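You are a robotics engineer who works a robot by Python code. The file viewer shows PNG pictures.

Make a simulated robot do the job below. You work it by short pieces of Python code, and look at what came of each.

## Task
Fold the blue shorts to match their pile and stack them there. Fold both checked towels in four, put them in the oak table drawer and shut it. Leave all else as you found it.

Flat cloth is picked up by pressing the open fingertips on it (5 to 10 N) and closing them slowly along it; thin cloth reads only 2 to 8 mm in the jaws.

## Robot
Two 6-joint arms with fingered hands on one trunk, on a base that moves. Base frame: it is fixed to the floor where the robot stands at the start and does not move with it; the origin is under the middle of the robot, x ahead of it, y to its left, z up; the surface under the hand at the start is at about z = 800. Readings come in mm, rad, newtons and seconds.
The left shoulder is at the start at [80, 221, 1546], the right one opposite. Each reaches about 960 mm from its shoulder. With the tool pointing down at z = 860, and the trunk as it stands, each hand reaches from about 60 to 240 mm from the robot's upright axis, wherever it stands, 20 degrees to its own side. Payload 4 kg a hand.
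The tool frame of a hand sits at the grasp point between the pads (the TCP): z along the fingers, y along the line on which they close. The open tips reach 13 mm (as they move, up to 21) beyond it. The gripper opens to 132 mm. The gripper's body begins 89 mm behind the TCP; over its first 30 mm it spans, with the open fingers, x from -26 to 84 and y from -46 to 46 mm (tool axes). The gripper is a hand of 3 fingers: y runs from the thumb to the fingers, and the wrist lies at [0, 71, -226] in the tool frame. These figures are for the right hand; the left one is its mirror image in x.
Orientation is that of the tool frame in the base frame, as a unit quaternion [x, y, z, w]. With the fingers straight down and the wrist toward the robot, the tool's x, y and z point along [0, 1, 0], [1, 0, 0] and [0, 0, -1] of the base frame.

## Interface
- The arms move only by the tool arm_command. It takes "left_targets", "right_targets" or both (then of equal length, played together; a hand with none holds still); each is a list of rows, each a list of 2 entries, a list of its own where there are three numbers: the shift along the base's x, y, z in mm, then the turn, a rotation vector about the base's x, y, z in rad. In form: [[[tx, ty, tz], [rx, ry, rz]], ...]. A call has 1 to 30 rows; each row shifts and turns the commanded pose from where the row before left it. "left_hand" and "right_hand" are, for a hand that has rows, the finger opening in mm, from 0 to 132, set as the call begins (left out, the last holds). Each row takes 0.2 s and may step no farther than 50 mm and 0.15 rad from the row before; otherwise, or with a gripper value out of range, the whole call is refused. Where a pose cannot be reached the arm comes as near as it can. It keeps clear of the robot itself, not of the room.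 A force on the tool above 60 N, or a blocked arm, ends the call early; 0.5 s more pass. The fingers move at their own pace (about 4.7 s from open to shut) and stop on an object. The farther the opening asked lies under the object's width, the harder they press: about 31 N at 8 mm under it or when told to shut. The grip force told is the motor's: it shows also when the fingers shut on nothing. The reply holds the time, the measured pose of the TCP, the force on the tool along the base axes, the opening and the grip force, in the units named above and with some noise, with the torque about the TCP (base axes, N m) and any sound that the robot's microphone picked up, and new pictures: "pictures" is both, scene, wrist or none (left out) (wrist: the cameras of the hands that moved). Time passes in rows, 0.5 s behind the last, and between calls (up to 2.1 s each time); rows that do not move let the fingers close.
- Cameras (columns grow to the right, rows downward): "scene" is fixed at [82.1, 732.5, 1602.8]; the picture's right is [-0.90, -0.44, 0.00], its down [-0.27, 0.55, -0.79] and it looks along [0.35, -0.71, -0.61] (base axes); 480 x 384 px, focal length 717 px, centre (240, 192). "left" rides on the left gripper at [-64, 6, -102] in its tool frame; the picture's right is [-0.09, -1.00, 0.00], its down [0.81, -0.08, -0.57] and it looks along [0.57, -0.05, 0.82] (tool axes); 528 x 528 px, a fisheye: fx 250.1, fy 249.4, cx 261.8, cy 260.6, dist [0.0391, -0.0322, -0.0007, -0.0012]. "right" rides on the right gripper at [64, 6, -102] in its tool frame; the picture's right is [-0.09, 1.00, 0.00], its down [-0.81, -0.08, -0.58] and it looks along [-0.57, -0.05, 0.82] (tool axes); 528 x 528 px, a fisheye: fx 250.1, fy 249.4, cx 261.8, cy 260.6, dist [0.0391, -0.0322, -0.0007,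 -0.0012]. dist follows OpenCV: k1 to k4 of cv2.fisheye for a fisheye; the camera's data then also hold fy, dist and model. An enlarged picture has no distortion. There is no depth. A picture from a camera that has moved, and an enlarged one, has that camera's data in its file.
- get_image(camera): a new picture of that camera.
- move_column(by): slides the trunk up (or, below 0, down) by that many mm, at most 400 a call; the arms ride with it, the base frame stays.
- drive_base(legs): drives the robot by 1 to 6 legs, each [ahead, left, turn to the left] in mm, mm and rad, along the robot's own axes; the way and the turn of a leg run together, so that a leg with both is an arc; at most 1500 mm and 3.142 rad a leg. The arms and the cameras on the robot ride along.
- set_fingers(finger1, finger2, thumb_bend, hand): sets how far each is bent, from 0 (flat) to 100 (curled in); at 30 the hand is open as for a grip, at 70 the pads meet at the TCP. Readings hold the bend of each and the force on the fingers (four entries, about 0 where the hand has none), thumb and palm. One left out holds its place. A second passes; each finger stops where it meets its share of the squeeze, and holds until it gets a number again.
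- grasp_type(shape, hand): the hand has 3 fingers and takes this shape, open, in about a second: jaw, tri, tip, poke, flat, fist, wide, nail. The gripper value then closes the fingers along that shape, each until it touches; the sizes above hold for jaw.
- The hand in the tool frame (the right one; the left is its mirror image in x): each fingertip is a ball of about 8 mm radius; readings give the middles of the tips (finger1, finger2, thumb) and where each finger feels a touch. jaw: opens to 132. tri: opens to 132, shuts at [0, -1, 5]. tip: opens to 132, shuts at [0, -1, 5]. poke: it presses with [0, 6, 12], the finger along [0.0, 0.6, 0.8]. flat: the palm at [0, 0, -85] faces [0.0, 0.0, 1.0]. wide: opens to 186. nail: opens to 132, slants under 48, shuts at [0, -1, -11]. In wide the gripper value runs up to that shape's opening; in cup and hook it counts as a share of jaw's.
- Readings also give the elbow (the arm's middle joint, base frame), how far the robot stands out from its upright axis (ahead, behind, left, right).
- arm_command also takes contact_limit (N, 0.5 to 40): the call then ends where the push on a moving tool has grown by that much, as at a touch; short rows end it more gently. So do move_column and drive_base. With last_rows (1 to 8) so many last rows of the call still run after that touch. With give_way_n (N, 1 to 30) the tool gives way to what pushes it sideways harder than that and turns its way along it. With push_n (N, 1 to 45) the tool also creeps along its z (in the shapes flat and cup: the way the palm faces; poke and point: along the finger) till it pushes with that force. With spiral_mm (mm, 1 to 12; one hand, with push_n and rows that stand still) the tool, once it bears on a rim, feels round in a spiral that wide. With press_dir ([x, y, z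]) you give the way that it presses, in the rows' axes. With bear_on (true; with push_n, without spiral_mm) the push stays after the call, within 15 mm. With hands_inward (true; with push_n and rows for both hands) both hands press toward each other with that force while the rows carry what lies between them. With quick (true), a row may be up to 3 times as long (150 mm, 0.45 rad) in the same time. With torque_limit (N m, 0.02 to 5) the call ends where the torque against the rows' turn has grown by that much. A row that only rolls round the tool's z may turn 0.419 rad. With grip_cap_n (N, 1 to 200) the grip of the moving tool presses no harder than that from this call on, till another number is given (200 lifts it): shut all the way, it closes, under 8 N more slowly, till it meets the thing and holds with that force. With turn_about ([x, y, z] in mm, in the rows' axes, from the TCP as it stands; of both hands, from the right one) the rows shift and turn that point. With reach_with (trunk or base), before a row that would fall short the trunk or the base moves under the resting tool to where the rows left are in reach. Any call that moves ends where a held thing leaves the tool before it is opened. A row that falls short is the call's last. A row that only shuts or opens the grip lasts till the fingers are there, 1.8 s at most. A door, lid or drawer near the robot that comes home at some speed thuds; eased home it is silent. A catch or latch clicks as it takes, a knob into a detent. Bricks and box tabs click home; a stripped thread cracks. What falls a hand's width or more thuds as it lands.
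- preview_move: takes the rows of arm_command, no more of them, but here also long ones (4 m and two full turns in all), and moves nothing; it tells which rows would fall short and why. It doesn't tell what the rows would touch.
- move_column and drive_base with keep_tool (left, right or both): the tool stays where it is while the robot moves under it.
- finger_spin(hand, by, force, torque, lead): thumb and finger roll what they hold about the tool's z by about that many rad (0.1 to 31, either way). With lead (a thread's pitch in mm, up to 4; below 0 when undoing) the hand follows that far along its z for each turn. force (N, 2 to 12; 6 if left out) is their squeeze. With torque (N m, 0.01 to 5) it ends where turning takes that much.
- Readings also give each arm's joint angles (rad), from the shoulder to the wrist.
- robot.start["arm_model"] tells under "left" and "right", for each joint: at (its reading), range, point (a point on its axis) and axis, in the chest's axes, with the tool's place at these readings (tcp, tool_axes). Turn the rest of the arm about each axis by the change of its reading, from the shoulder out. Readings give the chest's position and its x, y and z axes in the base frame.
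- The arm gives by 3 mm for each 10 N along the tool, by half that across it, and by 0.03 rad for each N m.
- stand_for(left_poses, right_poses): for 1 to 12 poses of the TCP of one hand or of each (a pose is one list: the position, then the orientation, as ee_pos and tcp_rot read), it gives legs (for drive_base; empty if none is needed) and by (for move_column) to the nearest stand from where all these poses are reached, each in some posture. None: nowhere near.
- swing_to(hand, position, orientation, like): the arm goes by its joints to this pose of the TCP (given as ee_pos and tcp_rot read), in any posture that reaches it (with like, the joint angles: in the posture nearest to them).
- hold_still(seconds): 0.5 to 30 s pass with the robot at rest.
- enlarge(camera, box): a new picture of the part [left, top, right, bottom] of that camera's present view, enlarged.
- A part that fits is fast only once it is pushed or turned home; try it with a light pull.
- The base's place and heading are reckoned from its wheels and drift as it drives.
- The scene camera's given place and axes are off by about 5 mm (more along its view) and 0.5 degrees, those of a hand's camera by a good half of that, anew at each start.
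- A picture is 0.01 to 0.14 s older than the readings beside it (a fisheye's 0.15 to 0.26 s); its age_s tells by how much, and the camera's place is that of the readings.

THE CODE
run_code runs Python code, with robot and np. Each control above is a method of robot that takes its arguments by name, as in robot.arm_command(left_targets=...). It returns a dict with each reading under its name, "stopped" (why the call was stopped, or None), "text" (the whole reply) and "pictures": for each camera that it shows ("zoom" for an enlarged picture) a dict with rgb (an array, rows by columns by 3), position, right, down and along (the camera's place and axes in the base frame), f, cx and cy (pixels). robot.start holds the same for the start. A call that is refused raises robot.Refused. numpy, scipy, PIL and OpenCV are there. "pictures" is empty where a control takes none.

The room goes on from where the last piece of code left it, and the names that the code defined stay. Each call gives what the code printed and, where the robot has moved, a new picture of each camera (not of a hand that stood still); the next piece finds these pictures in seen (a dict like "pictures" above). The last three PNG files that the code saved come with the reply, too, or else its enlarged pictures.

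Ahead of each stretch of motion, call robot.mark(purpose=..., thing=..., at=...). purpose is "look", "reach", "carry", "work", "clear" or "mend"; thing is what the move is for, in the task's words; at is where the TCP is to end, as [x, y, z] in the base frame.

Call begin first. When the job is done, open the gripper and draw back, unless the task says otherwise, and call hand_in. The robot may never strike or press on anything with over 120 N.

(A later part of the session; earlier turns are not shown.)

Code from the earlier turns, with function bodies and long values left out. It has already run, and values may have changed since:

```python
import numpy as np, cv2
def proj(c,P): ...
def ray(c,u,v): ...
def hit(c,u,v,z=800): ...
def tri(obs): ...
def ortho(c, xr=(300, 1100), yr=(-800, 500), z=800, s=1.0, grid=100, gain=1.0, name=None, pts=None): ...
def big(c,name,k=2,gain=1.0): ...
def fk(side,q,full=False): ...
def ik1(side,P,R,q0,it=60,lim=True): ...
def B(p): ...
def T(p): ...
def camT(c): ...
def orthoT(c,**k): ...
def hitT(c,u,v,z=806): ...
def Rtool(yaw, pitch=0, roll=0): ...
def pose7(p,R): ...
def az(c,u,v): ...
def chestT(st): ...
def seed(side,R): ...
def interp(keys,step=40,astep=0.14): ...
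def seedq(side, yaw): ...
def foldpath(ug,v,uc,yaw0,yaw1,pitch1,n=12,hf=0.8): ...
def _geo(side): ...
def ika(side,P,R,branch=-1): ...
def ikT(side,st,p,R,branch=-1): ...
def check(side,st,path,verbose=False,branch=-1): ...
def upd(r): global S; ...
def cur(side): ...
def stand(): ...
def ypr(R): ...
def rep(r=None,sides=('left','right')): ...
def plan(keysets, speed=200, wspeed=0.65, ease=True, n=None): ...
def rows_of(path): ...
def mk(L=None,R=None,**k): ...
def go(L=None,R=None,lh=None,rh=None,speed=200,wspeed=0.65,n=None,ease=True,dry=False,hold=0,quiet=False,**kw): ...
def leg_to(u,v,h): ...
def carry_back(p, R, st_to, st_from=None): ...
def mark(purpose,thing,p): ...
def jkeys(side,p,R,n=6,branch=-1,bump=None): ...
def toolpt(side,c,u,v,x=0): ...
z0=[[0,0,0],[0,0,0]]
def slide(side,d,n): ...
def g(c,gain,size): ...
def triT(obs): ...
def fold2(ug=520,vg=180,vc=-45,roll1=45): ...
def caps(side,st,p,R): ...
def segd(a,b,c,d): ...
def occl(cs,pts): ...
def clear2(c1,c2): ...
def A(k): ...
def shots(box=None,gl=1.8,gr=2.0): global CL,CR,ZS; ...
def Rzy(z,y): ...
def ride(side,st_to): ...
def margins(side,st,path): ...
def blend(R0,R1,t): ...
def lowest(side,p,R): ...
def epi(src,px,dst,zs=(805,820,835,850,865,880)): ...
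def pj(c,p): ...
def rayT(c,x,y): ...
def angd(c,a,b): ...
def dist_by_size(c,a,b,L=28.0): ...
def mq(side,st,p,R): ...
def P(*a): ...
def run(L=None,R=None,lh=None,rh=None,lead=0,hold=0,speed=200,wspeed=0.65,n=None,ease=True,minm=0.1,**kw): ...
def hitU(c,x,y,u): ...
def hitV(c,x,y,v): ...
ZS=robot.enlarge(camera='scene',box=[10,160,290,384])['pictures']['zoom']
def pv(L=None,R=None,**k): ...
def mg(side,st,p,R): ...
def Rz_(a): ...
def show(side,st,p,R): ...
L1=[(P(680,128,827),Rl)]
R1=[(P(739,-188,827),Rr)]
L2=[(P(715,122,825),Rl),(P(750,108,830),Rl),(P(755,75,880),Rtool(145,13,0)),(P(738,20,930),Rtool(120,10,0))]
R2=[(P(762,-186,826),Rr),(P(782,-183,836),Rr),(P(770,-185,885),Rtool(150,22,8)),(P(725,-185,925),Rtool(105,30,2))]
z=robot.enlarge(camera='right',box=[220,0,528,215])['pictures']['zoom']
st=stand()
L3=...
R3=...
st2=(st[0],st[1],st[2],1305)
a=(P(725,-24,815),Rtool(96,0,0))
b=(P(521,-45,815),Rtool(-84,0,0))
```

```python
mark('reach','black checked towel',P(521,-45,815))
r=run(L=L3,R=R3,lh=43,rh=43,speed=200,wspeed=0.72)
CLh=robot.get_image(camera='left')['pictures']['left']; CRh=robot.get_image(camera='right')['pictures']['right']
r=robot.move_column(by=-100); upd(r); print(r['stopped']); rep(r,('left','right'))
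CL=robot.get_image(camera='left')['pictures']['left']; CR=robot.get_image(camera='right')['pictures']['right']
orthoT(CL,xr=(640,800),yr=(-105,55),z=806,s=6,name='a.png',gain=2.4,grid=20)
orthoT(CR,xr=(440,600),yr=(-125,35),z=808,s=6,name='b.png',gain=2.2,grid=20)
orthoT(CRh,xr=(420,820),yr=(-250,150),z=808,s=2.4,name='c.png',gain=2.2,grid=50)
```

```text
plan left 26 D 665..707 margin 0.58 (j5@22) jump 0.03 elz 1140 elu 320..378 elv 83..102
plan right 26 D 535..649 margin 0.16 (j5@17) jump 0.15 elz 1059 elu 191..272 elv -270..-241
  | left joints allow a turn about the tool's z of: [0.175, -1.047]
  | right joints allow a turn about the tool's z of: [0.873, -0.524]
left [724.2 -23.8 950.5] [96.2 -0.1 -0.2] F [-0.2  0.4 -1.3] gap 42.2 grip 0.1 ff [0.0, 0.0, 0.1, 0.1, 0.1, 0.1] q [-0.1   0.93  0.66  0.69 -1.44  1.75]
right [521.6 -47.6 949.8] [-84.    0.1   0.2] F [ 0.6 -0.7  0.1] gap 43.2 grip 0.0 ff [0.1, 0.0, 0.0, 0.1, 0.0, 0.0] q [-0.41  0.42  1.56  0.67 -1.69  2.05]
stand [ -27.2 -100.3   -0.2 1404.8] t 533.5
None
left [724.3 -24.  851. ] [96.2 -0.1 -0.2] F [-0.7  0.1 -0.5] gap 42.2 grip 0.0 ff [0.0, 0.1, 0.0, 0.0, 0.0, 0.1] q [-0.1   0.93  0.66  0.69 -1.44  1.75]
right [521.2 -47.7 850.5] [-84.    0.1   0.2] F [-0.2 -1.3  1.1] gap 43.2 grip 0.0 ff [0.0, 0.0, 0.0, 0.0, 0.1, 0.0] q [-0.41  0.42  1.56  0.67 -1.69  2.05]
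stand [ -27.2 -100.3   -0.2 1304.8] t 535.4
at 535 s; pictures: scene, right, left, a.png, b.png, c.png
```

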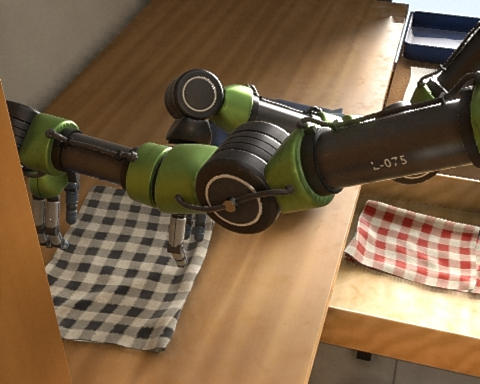

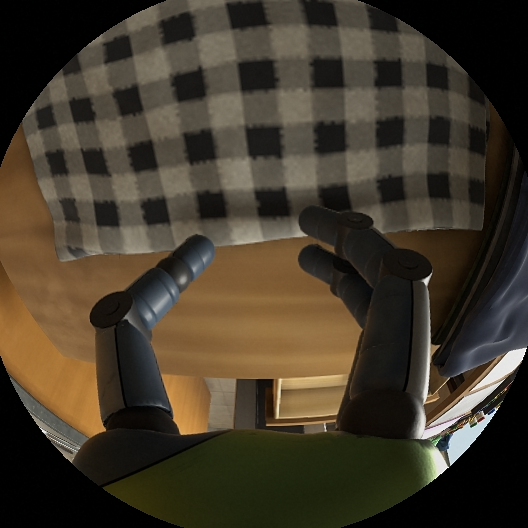

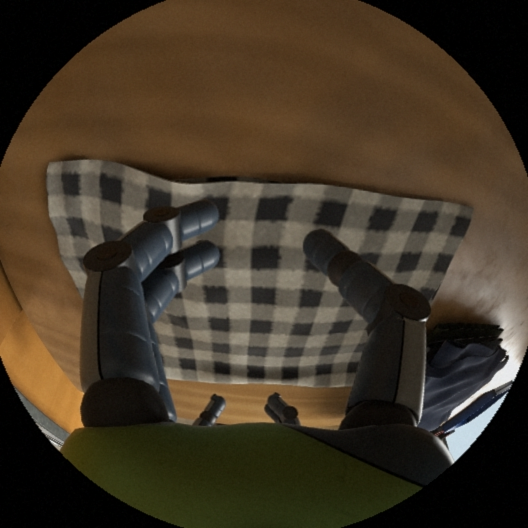

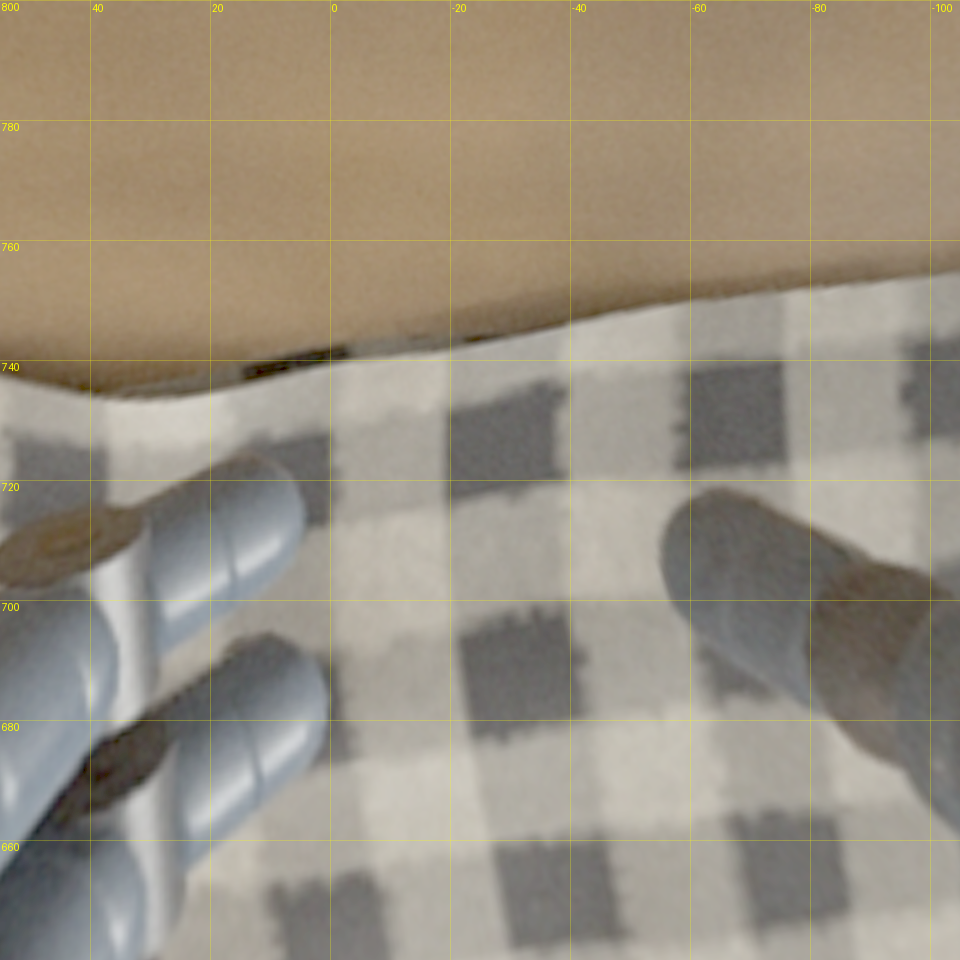

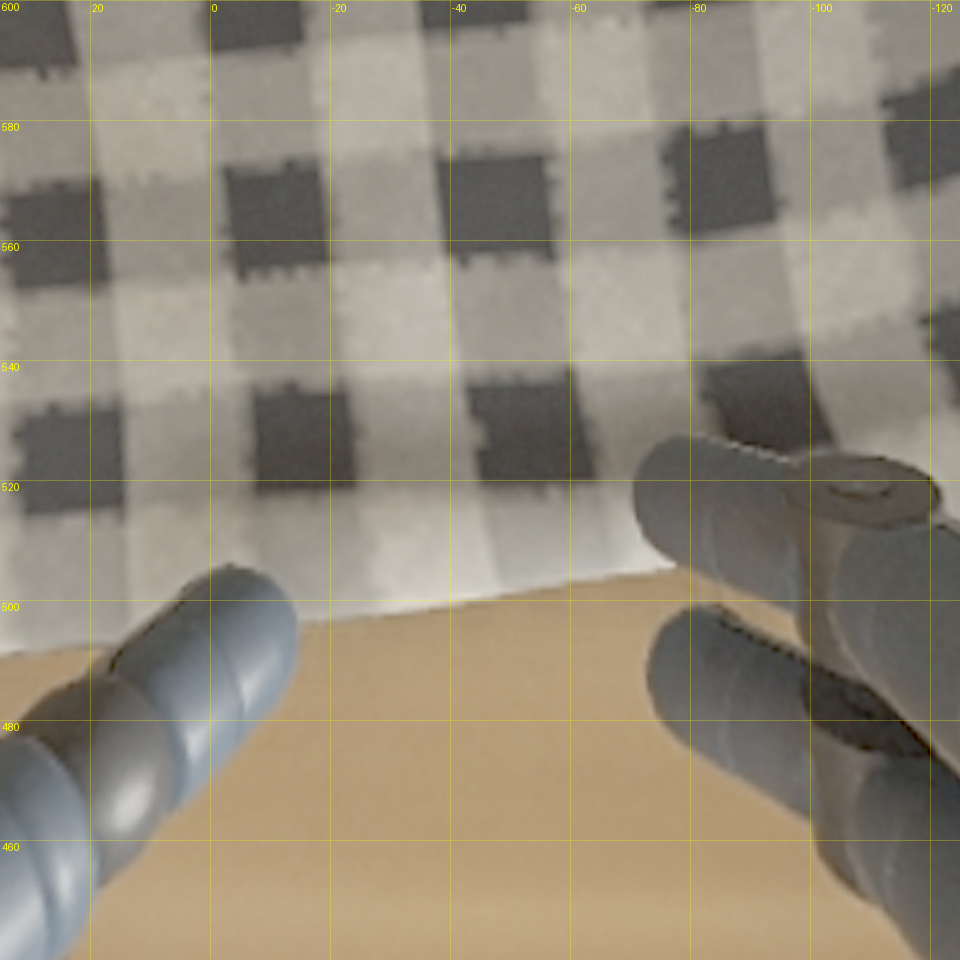

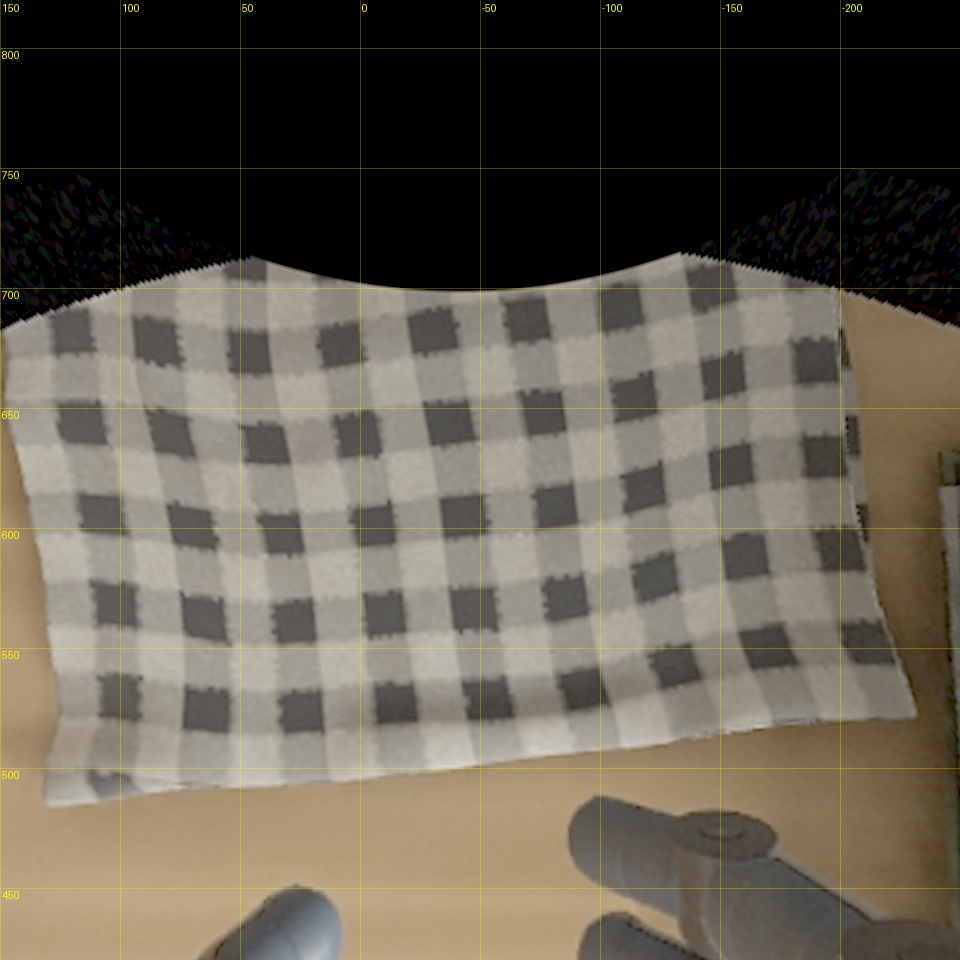

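```python
r=run(L=[(P(727,-20.5,820),Rtool(97,0,0))],R=[(P(524,-44.5,821),Rtool(-83,0,0))],speed=80)
r=robot.arm_command(left_targets=[z0]*5,right_targets=[z0]*5,push_n=7); upd(r); rep(r,('left','right'))
r=robot.arm_command(left_targets=[z0]*9,right_targets=[z0]*9,left_hand=0,right_hand=0,push_n=7); upd(r); rep(r,('left','right'))
z=robot.enlarge(camera='left',box=[160,140,370,350])['pictures']['zoom']; big(z,'a.png',2,2.5)
z=robot.enlarge(camera='right',box=[160,140,370,350])['pictures']['zoom']; big(z,'b.png',2,2.3)
z=robot.enlarge(camera='scene',box=[20,170,250,365])['pictures']['zoom']; big(z,'c.png',2,1.7)
```

```text
plan left 3 D 706..717 margin 0.58 (j5@0) jump 0.10 elz 1116 elu 377..388 elv 83..84
plan right 3 D 567..584 margin 0.32 (j5@0) jump 0.04 elz 977 elu 222..224 elv -248..-248
  | left joints allow a turn about the tool's z of: [0.0, -1.047]
  | right joints allow a turn about the tool's z of: [1.047, -0.698]
left [727.8 -20.4 818.8] [96.7 -0.  -0.1] F [ 0.2 -0.  -0.7] gap 42.2 grip 0.0 ff [0.0, 0.0, 0.0, 0.0, 0.1, 0.0] q [-0.1   0.99  0.45  0.7  -1.32  1.65]
right [523.6 -44.6 820.7] [-83.1  -0.   -0.3] F [-0.  -0.3  0.9] gap 43.2 grip 0.2 ff [0.0, 0.0, 0.2, 0.0, 0.0, 0.0] q [-0.42  0.41  1.48  0.66 -1.64  1.99]
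stand [ -27.2 -100.3   -0.2 1304.8] t 536.6
  | left joints allow a turn about the tool's z of: [0.0, -1.047]
  | right joints allow a turn about the tool's z of: [1.047, -0.698]
left [730.  -20.7 815.5] [96.7  0.3 -0. ] F [-0.2  0.6  5.8] gap 43.5 grip 0.2 ff [0.0, 0.1, 0.0, 0.1, 0.0, 0.0] q [-0.1   1.04  0.33  0.72 -1.27  1.6 ]
right [523.5 -44.1 815.1] [-83.1   0.1  -0.2] F [-1.4 -1.3  5.7] gap 43.9 grip 0.1 ff [0.1, 0.0, 0.1, 0.0, 0.1, 0.0] q [-0.41  0.41  1.46  0.66 -1.62  1.98]
stand [ -27.2 -100.3   -0.2 1304.9] t 538.3
  | left joints allow a turn about the tool's z of: [0.0, -1.047]
  | right joints allow a turn about the tool's z of: [1.047, -0.698]
left [728.8 -20.7 816.1] [96.7  0.1 -0.2] F [-1.9 -0.1  6.6] gap 1.7 grip 31.0 ff [0.0, 0.0, 0.0, 0.0, 0.0, 0.1] q [-0.1   1.03  0.35  0.72 -1.28  1.61]
right [524.7 -44.1 815. ] [-83.1   0.2  -0.2] F [ 2.  -0.2  7.3] gap 4.1 grip 30.8 ff [0.1, 0.1, 0.0, 0.0, 0.1, 0.0] q [-0.41  0.42  1.46  0.66 -1.62  1.98]
stand [ -27.2 -100.3   -0.2 1304.9] t 543.4
at 543 s; pictures: scene, right, left, a.png, b.png, c.png
```

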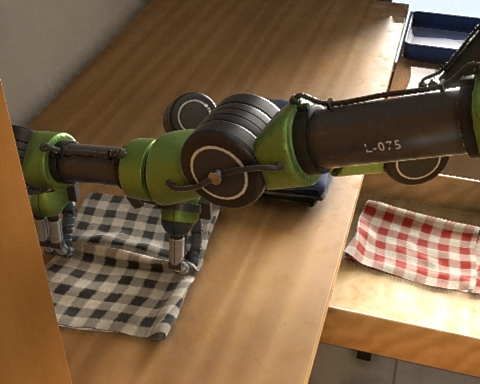

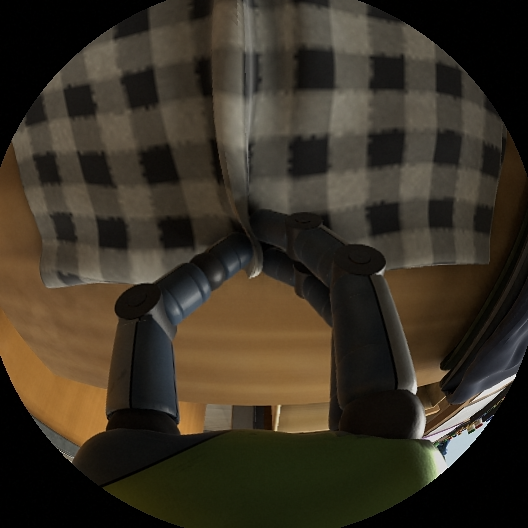

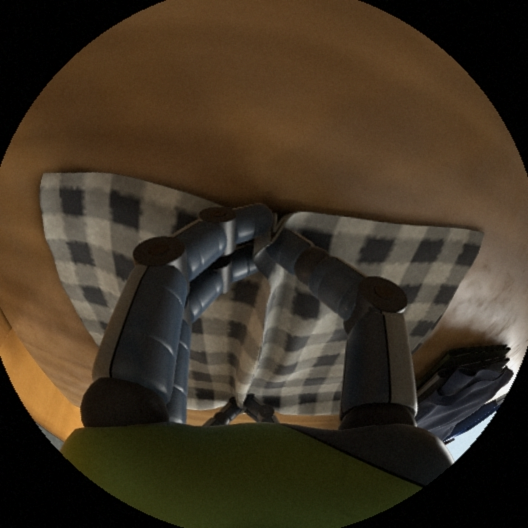

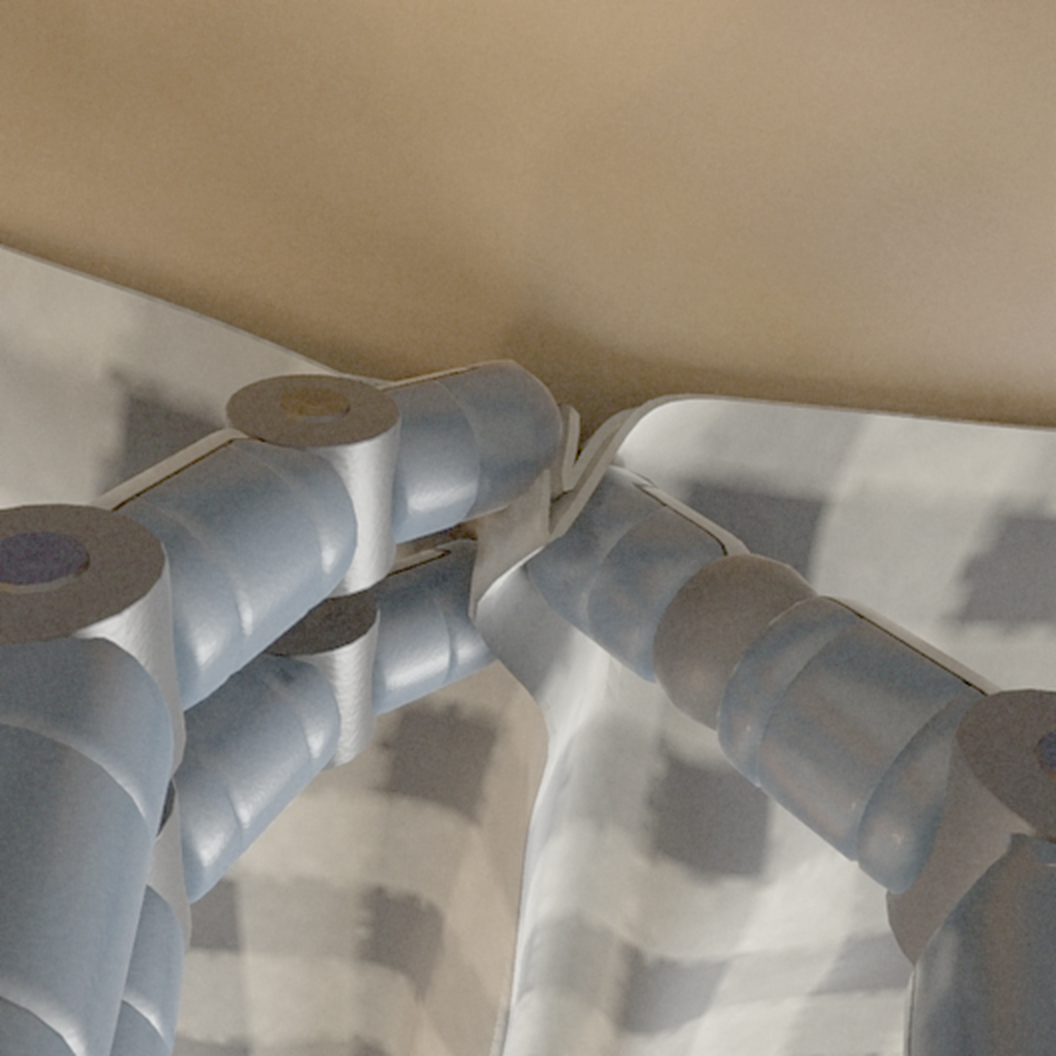

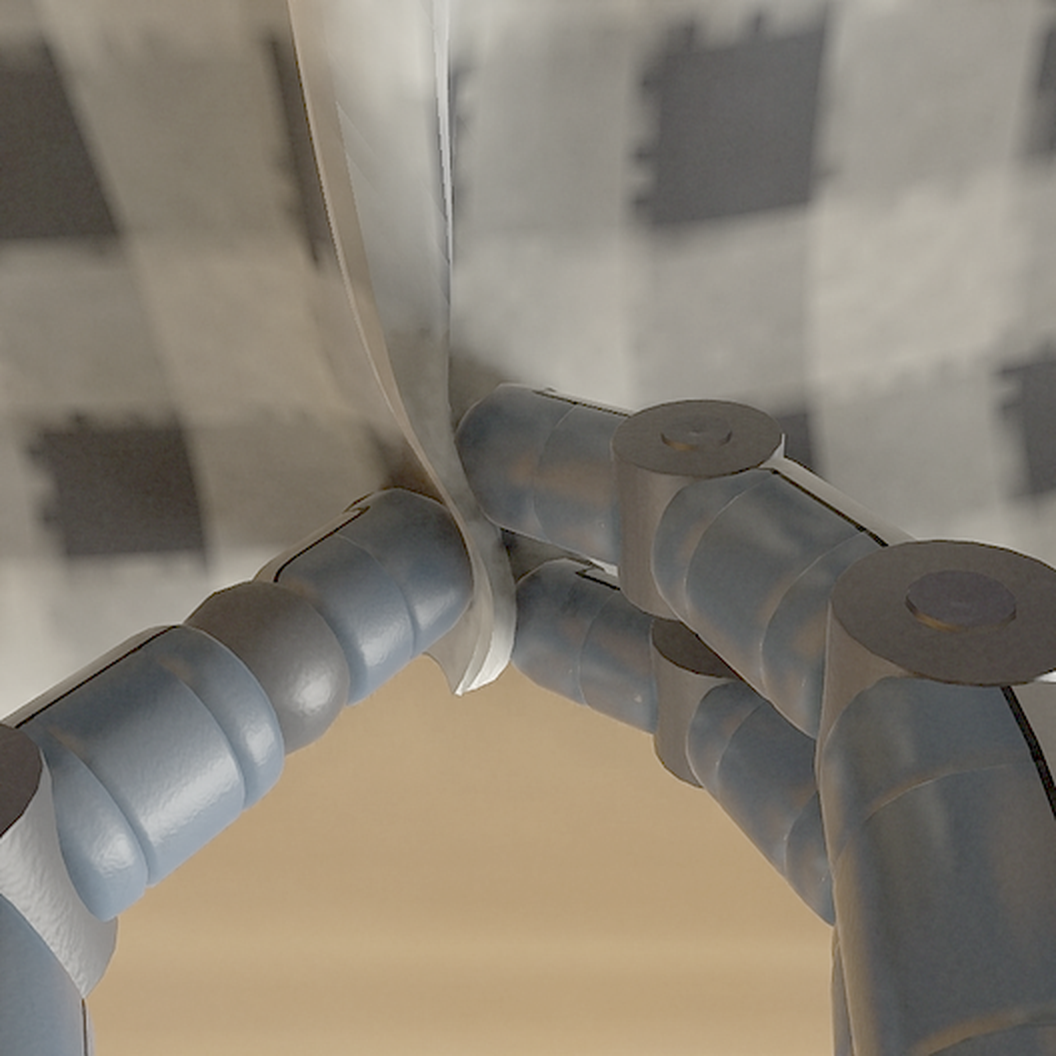

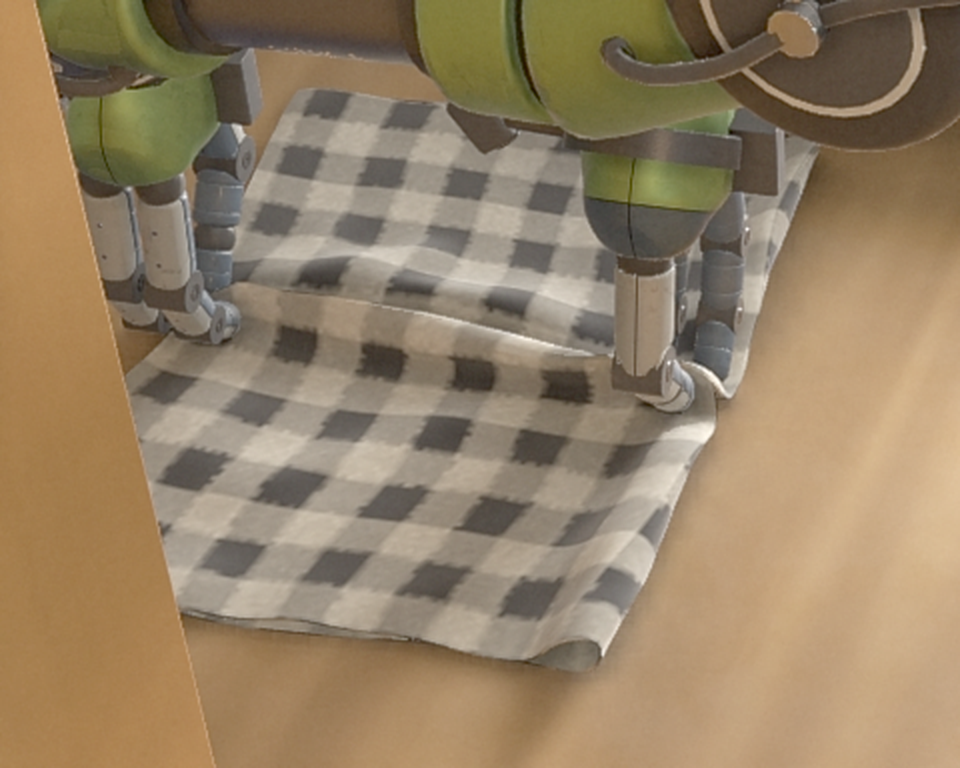

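```python
Lk=[(P(400,-78,992),Rtool(93,10,-4)),(P(290,-102,978),Rtool(90,15,-8)),(P(256,-105,920),Rtool(90,20,-10)),(P(254,-105,858),Rtool(90,25,-10)),
    (P(255,-122,830),Rtool(90,27,-11)),(P(257,-180,772),Rtool(90,28,-13)),(P(259,-235,728),Rtool(90,29,-15)),(P(261,-265,713),Rtool(90,29,-16))]
Rk=[(P(196,-88,992),Rtool(-86,4,4)),(P(86,-104,978),Rtool(-88,4,6)),(P(52,-107,920),Rtool(-86,4,6)),(P(50,-107,858),Rtool(-84,2,2)),
    (P(51,-124,830),Rtool(-83,1,0)),(P(53,-182,772),Rtool(-82,0,-6)),(P(55,-237,728),Rtool(-81,0,-13)),(P(57,-267,713),Rtool(-81,0,-16))]
for st2 in [(-202,-100,0,1475),(-202,-150,0,1475),(-202,-200,0,1475),(-230,-150,0,1460)]:
    print(st2)
    for a,b in zip(Lk,Rk):
        ml=mq('left',st2,*a); mr=mq('right',st2,*b)
        print('  L',ml[0],ml[1],ml[3][0],'el',ml[3][1],' R',mr[0],mr[1],mr[3][0],'el',mr[3][1],'clear',round(clear2(caps('left',st2,*a),caps('right',st2,*b))))
st2=(-202,-296,0,1475)
print('red ref',[round(clear2(caps('left',st2,*a),caps('right',st2,*b))) for a,b in [((P(266,-185,852),Rtool(90,25.3,-10)),(P(52,-190,852),Rtool(-82,2,2))),((P(274,-407,705),Rtool(90,29,-16)),(P(60,-412,705),Rtool(-80,0,-16)))]])
```

```text
(-202, -100, 0, 1475)
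  L 0.51 5 561.0 el [  30.   84. 1133.]  R 0.4 5 431.0 el [-108. -315. 1099.] clear 49
  L 0.61 5 475.0 el [ -84.  106. 1100.]  R 0.27 3 364.0 el [-210. -377. 1113.] clear 50
  L 0.68 3 483.0 el [-141.  127. 1099.]  R 0.37 3 395.0 el [-236. -405. 1125.] clear 39
  L 0.85 3 526.0 el [-154.  133. 1100.]  R 0.56 3 451.0 el [-219. -398. 1119.] clear 21
  L 0.96 3 554.0 el [-147.  131. 1099.]  R 0.64 3 473.0 el [-220. -391. 1118.] clear 14
  L 1.11 2 621.0 el [-106.  108. 1099.]  R 0.74 2 515.0 el [-228. -374. 1117.] clear 8
  L 1.16 1 678.0 el [ -58.   64. 1108.]  R 0.76 2 550.0 el [-225. -358. 1114.] clear 4
  L 0.9 4 703.0 el [ -27.   29. 1122.]  R 0.77 2 562.0 el [-225. -348. 1113.] clear 4
(-202, -150, 0, 1475)
  L 0.44 5 553.0 el [  25.   51. 1129.]  R 0.47 5 451.0 el [ -89. -350. 1100.] clear 32
  L 0.53 5 464.0 el [ -95.   64. 1099.]  R 0.33 3 384.0 el [-176. -419. 1105.] clear 50
  L 0.64 3 474.0 el [-156.   77. 1100.]  R 0.43 3 413.0 el [-197. -449. 1114.] clear 39
  L 0.81 3 517.0 el [-171.   81. 1101.]  R 0.63 3 469.0 el [-184. -437. 1109.] clear 21
  L 0.92 3 544.0 el [-166.   83. 1101.]  R 0.7 3 489.0 el [-186. -434. 1109.] clear 14
  L 1.04 2 608.0 el [-127.   72. 1098.]  R 0.8 2 527.0 el [-196. -428. 1110.] clear 8
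  L 1.19 2 663.0 el [ -81.   41. 1102.]  R 0.81 2 558.0 el [-199. -419. 1109.] clear 4
  L 1.15 4 686.0 el [ -54.   17. 1108.]  R 0.81 2 569.0 el [-202. -413. 1109.] clear 4
(-202, -200, 0, 1475)
  L 0.37 5 550.0 el [  23.   16. 1128.]  R 0.54 5 475.0 el [ -70. -379. 1104.] clear 16
  L 0.44 5 459.0 el [-101.   18. 1099.]  R 0.42 3 409.0 el [-145. -447. 1100.] clear 30
  L 0.63 3 469.0 el [-164.   22. 1100.]  R 0.51 3 436.0 el [-163. -476. 1104.] clear 39
  L 0.79 3 513.0 el [-180.   24. 1103.]  R 0.71 3 491.0 el [-153. -463. 1102.] clear 21
  L 0.9 3 538.0 el [-177.   26. 1102.]  R 0.78 3 510.0 el [-155. -463. 1102.] clear 14
  L 0.99 2 598.0 el [-145.   26. 1099.]  R 0.89 2 543.0 el [-166. -466. 1103.] clear 8
  L 1.11 2 650.0 el [-102.    9. 1099.]  R 0.89 2 571.0 el [-170. -463. 1103.] clear 4
  L 1.19 2 672.0 el [ -77.   -7. 1102.]  R 0.88 2 579.0 el [-174. -462. 1104.] clear 4
(-230, -150, 0, 1460)
  L 0.43 5 571.0 el [  25.   48. 1128.]  R 0.43 5 462.0 el [ -92. -338. 1089.] clear 31
  L 0.49 5 477.0 el [ -93.   59. 1088.]  R 0.35 3 388.0 el [-185. -399. 1086.] clear 47
  L 0.67 3 481.0 el [-157.   71. 1083.]  R 0.43 3 413.0 el [-214. -428. 1093.] clear 39
  L 0.83 3 521.0 el [-175.   75. 1084.]  R 0.62 3 468.0 el [-203. -420. 1090.] clear 21
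  L 0.93 3 546.0 el [-172.   75. 1084.]  R 0.7 3 488.0 el [-204. -418. 1090.] clear 14
  L 1.09 2 608.0 el [-138.   64. 1083.]  R 0.79 5 524.0 el [-214. -414. 1091.] clear 8
  L 1.22 2 662.0 el [ -95.   36. 1089.]  R 0.8 5 555.0 el [-215. -407. 1090.] clear 4
  L 1.26 1 685.0 el [ -69.   13. 1097.]  R 0.79 5 565.0 el [-218. -402. 1090.] clear 4
red ref [30, 13]
at 543 s; pictures: none, as the robot has not moved
```

```python
mark('work','black checked towel',P(524,-44,987))
r=robot.move_column(by=172); upd(r); print(r['stopped']); rep(r,('left','right'))
shots(box=[20,130,270,345],gl=2.2,gr=2.3)
```

```text
None
left [728.6 -20.4 982. ] [96.7 -0.1 -0.1] F [-3.7  0.3 -2. ] gap 1.0 grip 31.5 ff [0.0, 0.1, 0.0, 0.0, 0.0, 0.0] q [-0.1   1.03  0.34  0.72 -1.27  1.61]
right [525.2 -44.5 982.7] [-83.1  -0.   -0.5] F [ 2.7 -1.3 -0.2] gap 4.1 grip 31.6 ff [0.0, 0.0, 0.0, 0.0, 0.0, 0.1] q [-0.42  0.41  1.45  0.66 -1.62  1.98]
stand [ -27.2 -100.3   -0.2 1477.1] t 546.2
at 547 s; pictures: scene, right, left, a.png, b.png, c.png
```

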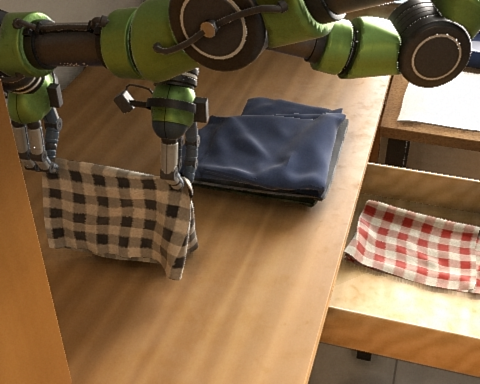

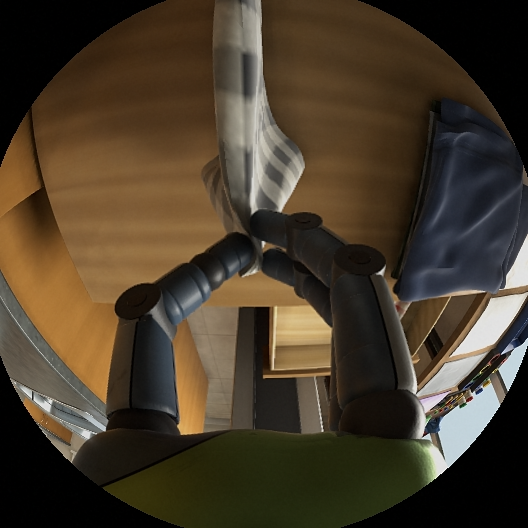

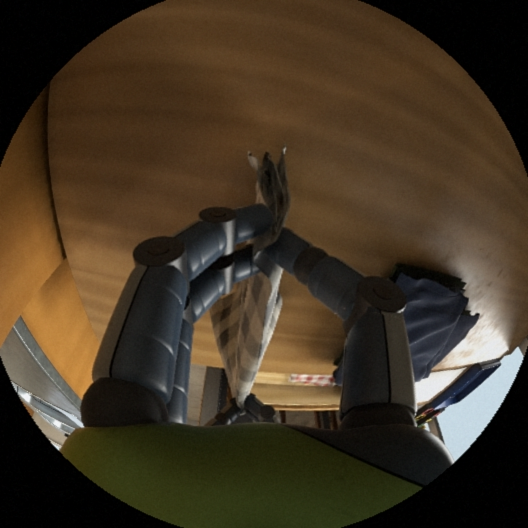

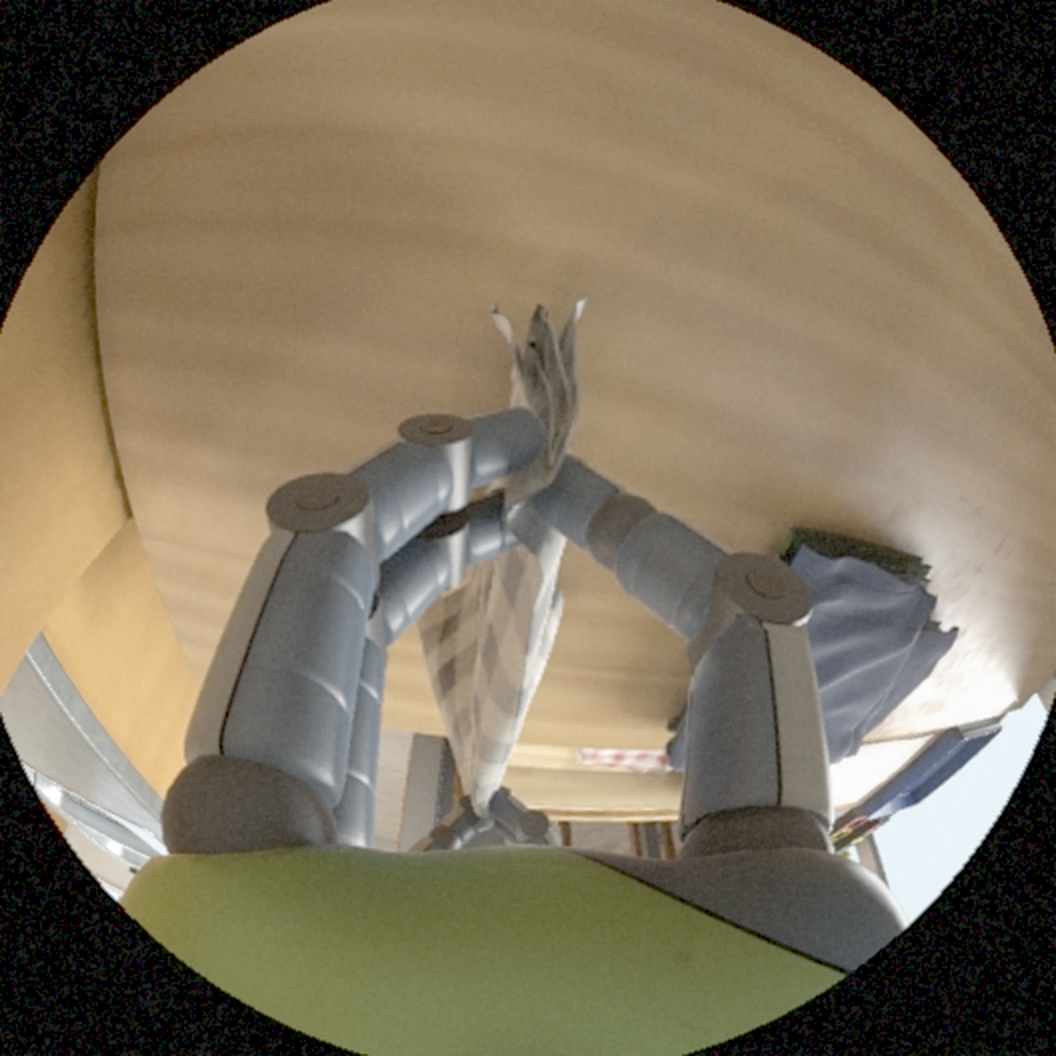

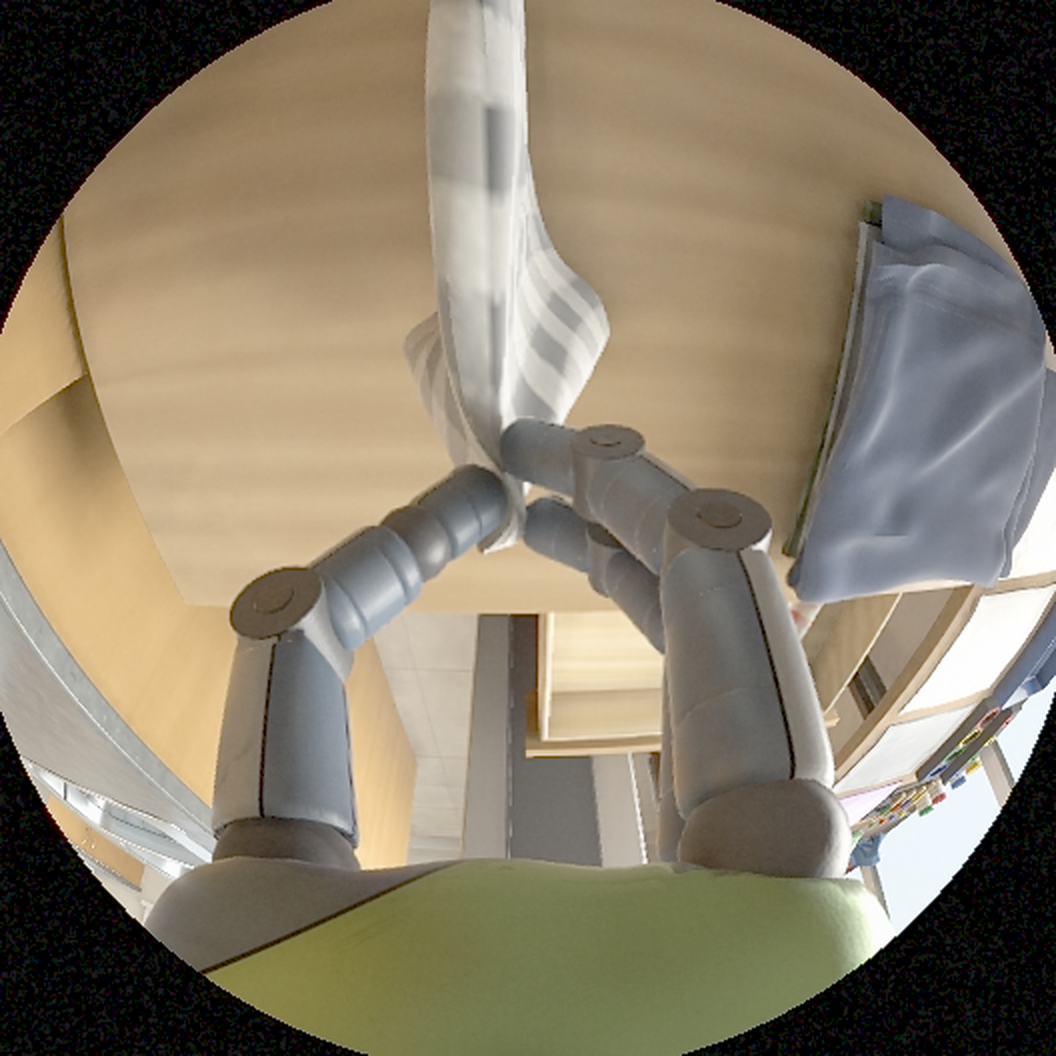

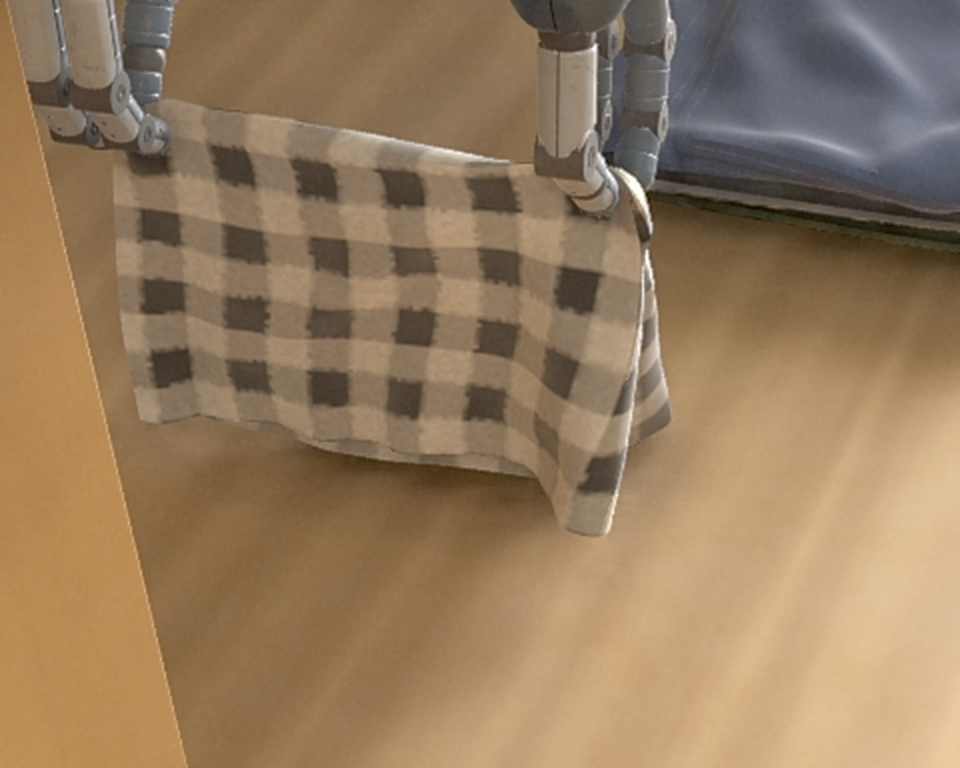

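```python
print('splay',np.round(triT([(ZS,590/2,532/2),(CR,405/2,348/2)])[0]),np.round(triT([(ZS,670/2,420/2),(CR,608/2,330/2)])[0]))
mark('carry','black checked towel',P(350,-70,983))
r=robot.drive_base(legs=[leg_to(-202,-125,0)]); upd(r); print(r['stopped']); rep(r,('left','right'))
shots(gl=2.0,gr=1.7)
```

```text
splay [520.   8. 852.] [523. -94. 823.]
None
left [553.2 -41.8 982. ] [96.9 -0.1 -0.1] F [-2.9 -0.4 -0.9] gap 0.7 grip 30.8 ff [0.1, 0.1, 0.0, 0.0, 0.0, 0.0] q [-0.1   1.03  0.34  0.72 -1.28  1.61]
right [349.8 -66.6 983. ] [-82.9  -0.   -0.3] F [ 3.8 -0.4  0.3] gap 4.1 grip 30.9 ff [0.1, 0.1, 0.0, 0.1, 0.0, 0.1] q [-0.42  0.41  1.45  0.66 -1.62  1.98]
stand [-203.8 -129.1    0.1 1477.1] t 550.2
at 551 s; pictures: scene, right, left, a.png, b.png, c.png
```

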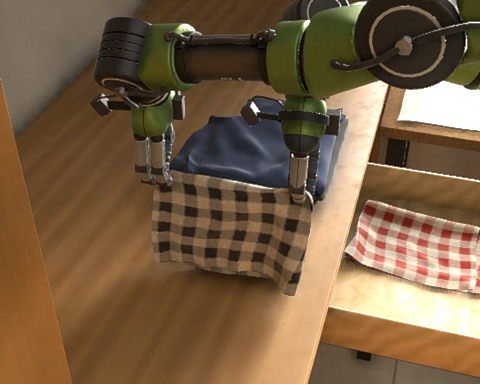

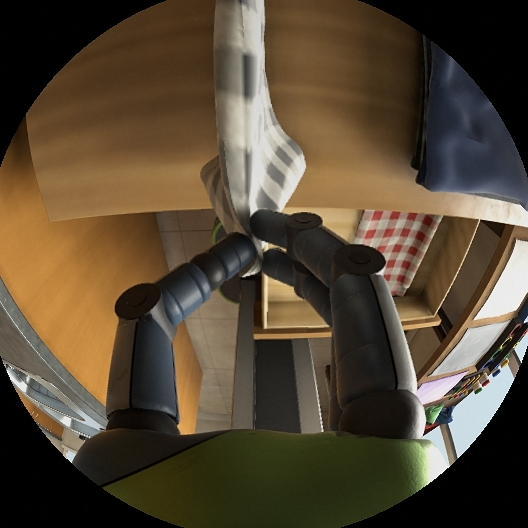

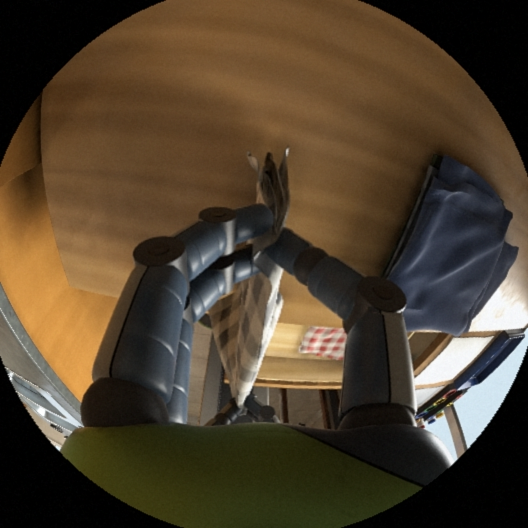

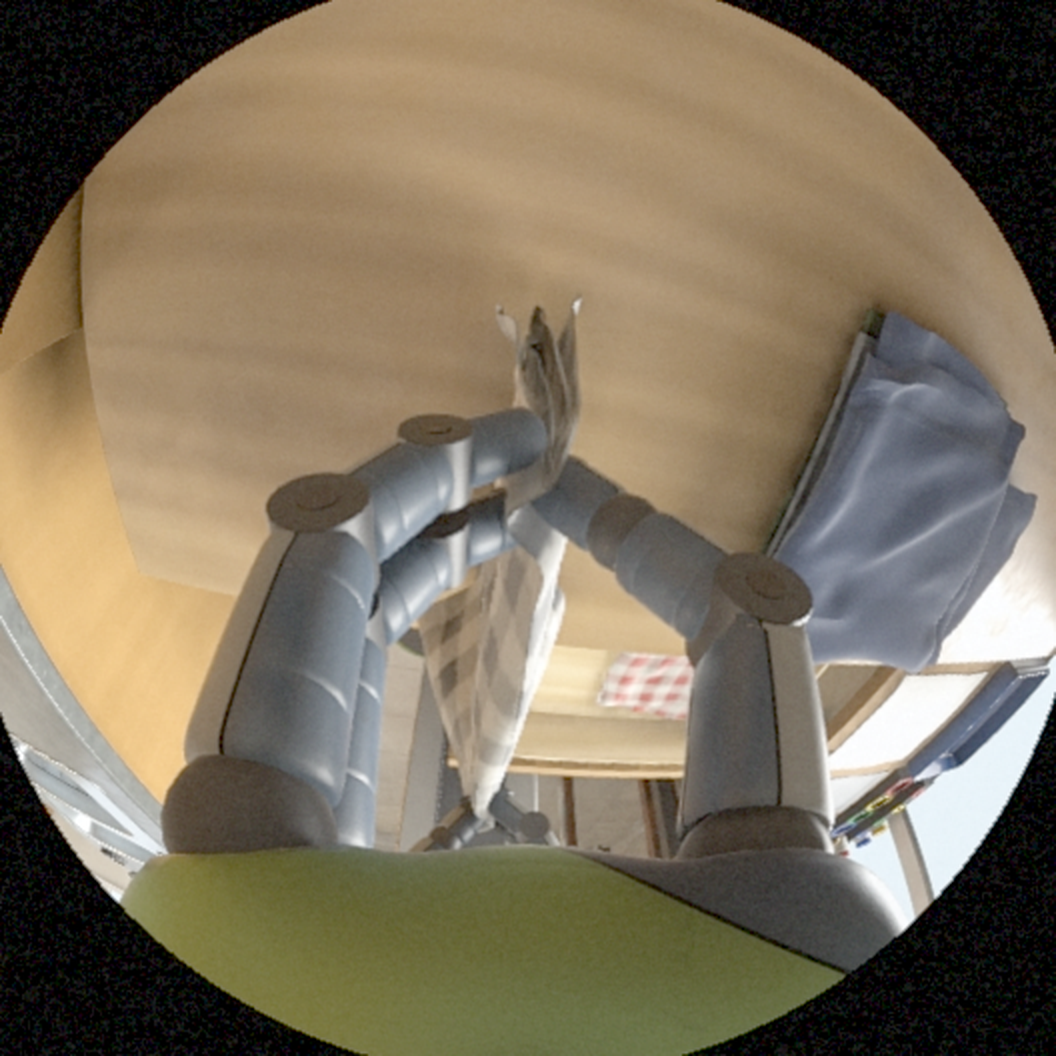

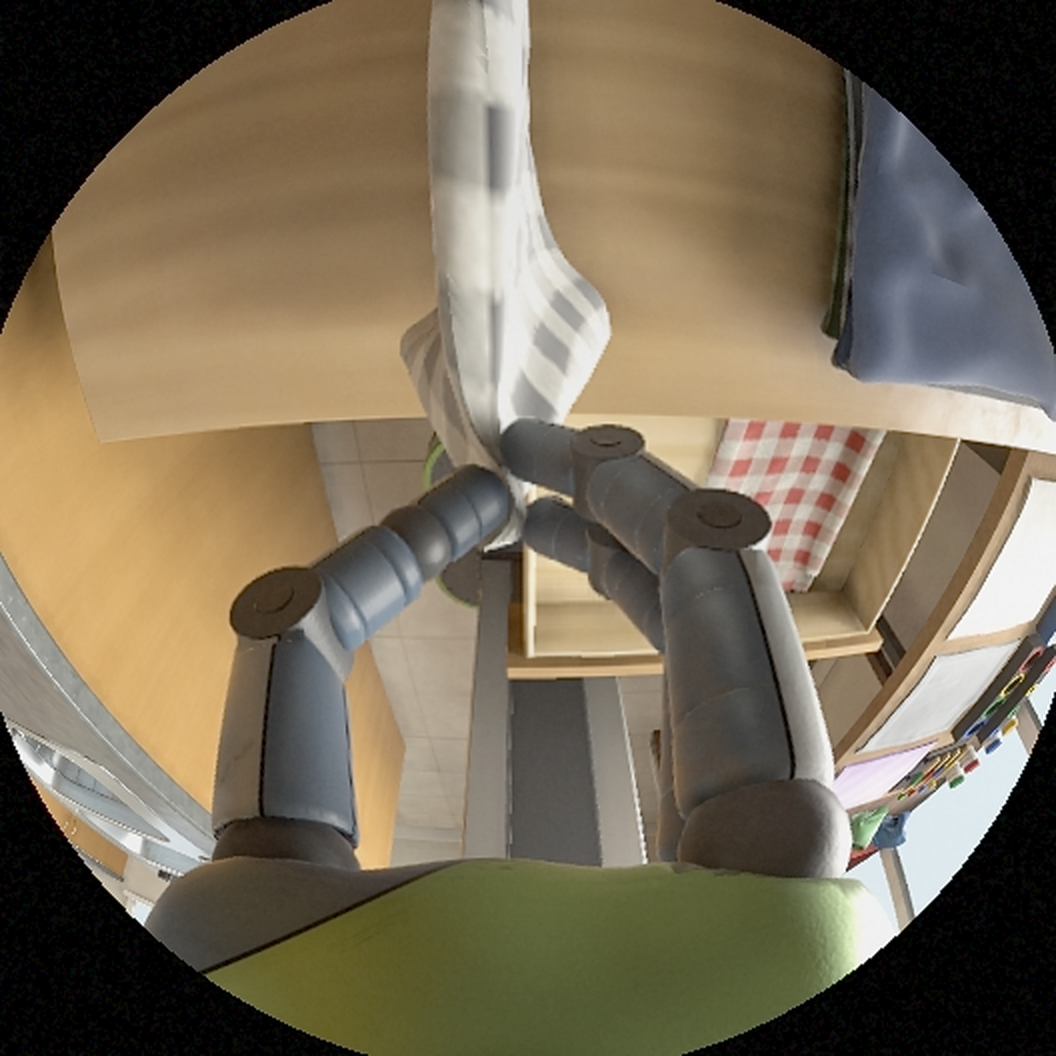

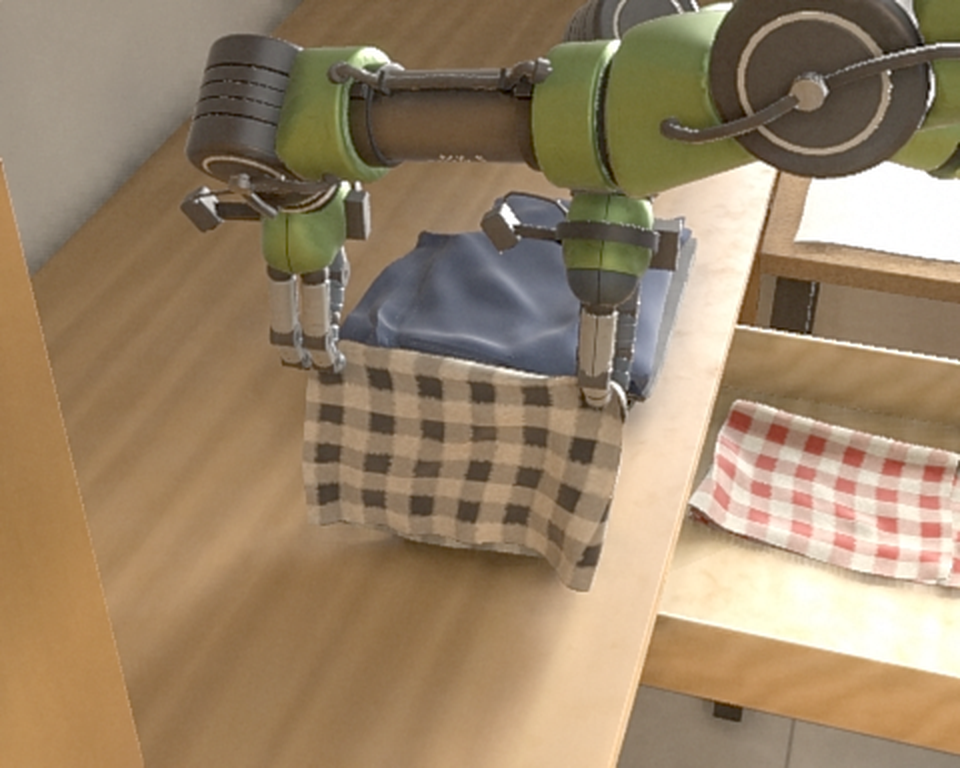

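```python
for nm,pts,zz in [('table edge',[(100,441),(320,421),(700,417),(960,438)],801),('left wall top',[(523,560),(534,560),(525,650),(535,653)],757),('front top inner',[(540,656),(660,654),(810,641),(872,630)],768),('right wall',[(958,442),(873,628)],757),('red',[(727,420),(712,480),(885,432),(808,590)],685)]:
    print(nm,[tuple(int(round(c)) for c in hitT(CR,x/2,y/2,zz)[:2]) for x,y in pts])
print('red L',[tuple(int(round(c)) for c in hitT(CL,x/2,y/2,685)[:2]) for x,y in [(612,655),(600,703)]])
```

```text
table edge [(283, 267), (289, 61), (298, -181), (308, -427)]
left wall top [(142, -74), (143, -83), (24, -80), (19, -90)]
front top inner [(28, -94), (29, -216), (38, -393), (47, -481)]
right wall [(286, -482), (38, -495)]
red [(250, -256), (186, -256), (256, -446), (37, -430)]
red L [(160, -240), (54, -259)]
at 551 s; pictures: none, as the robot has not moved
```

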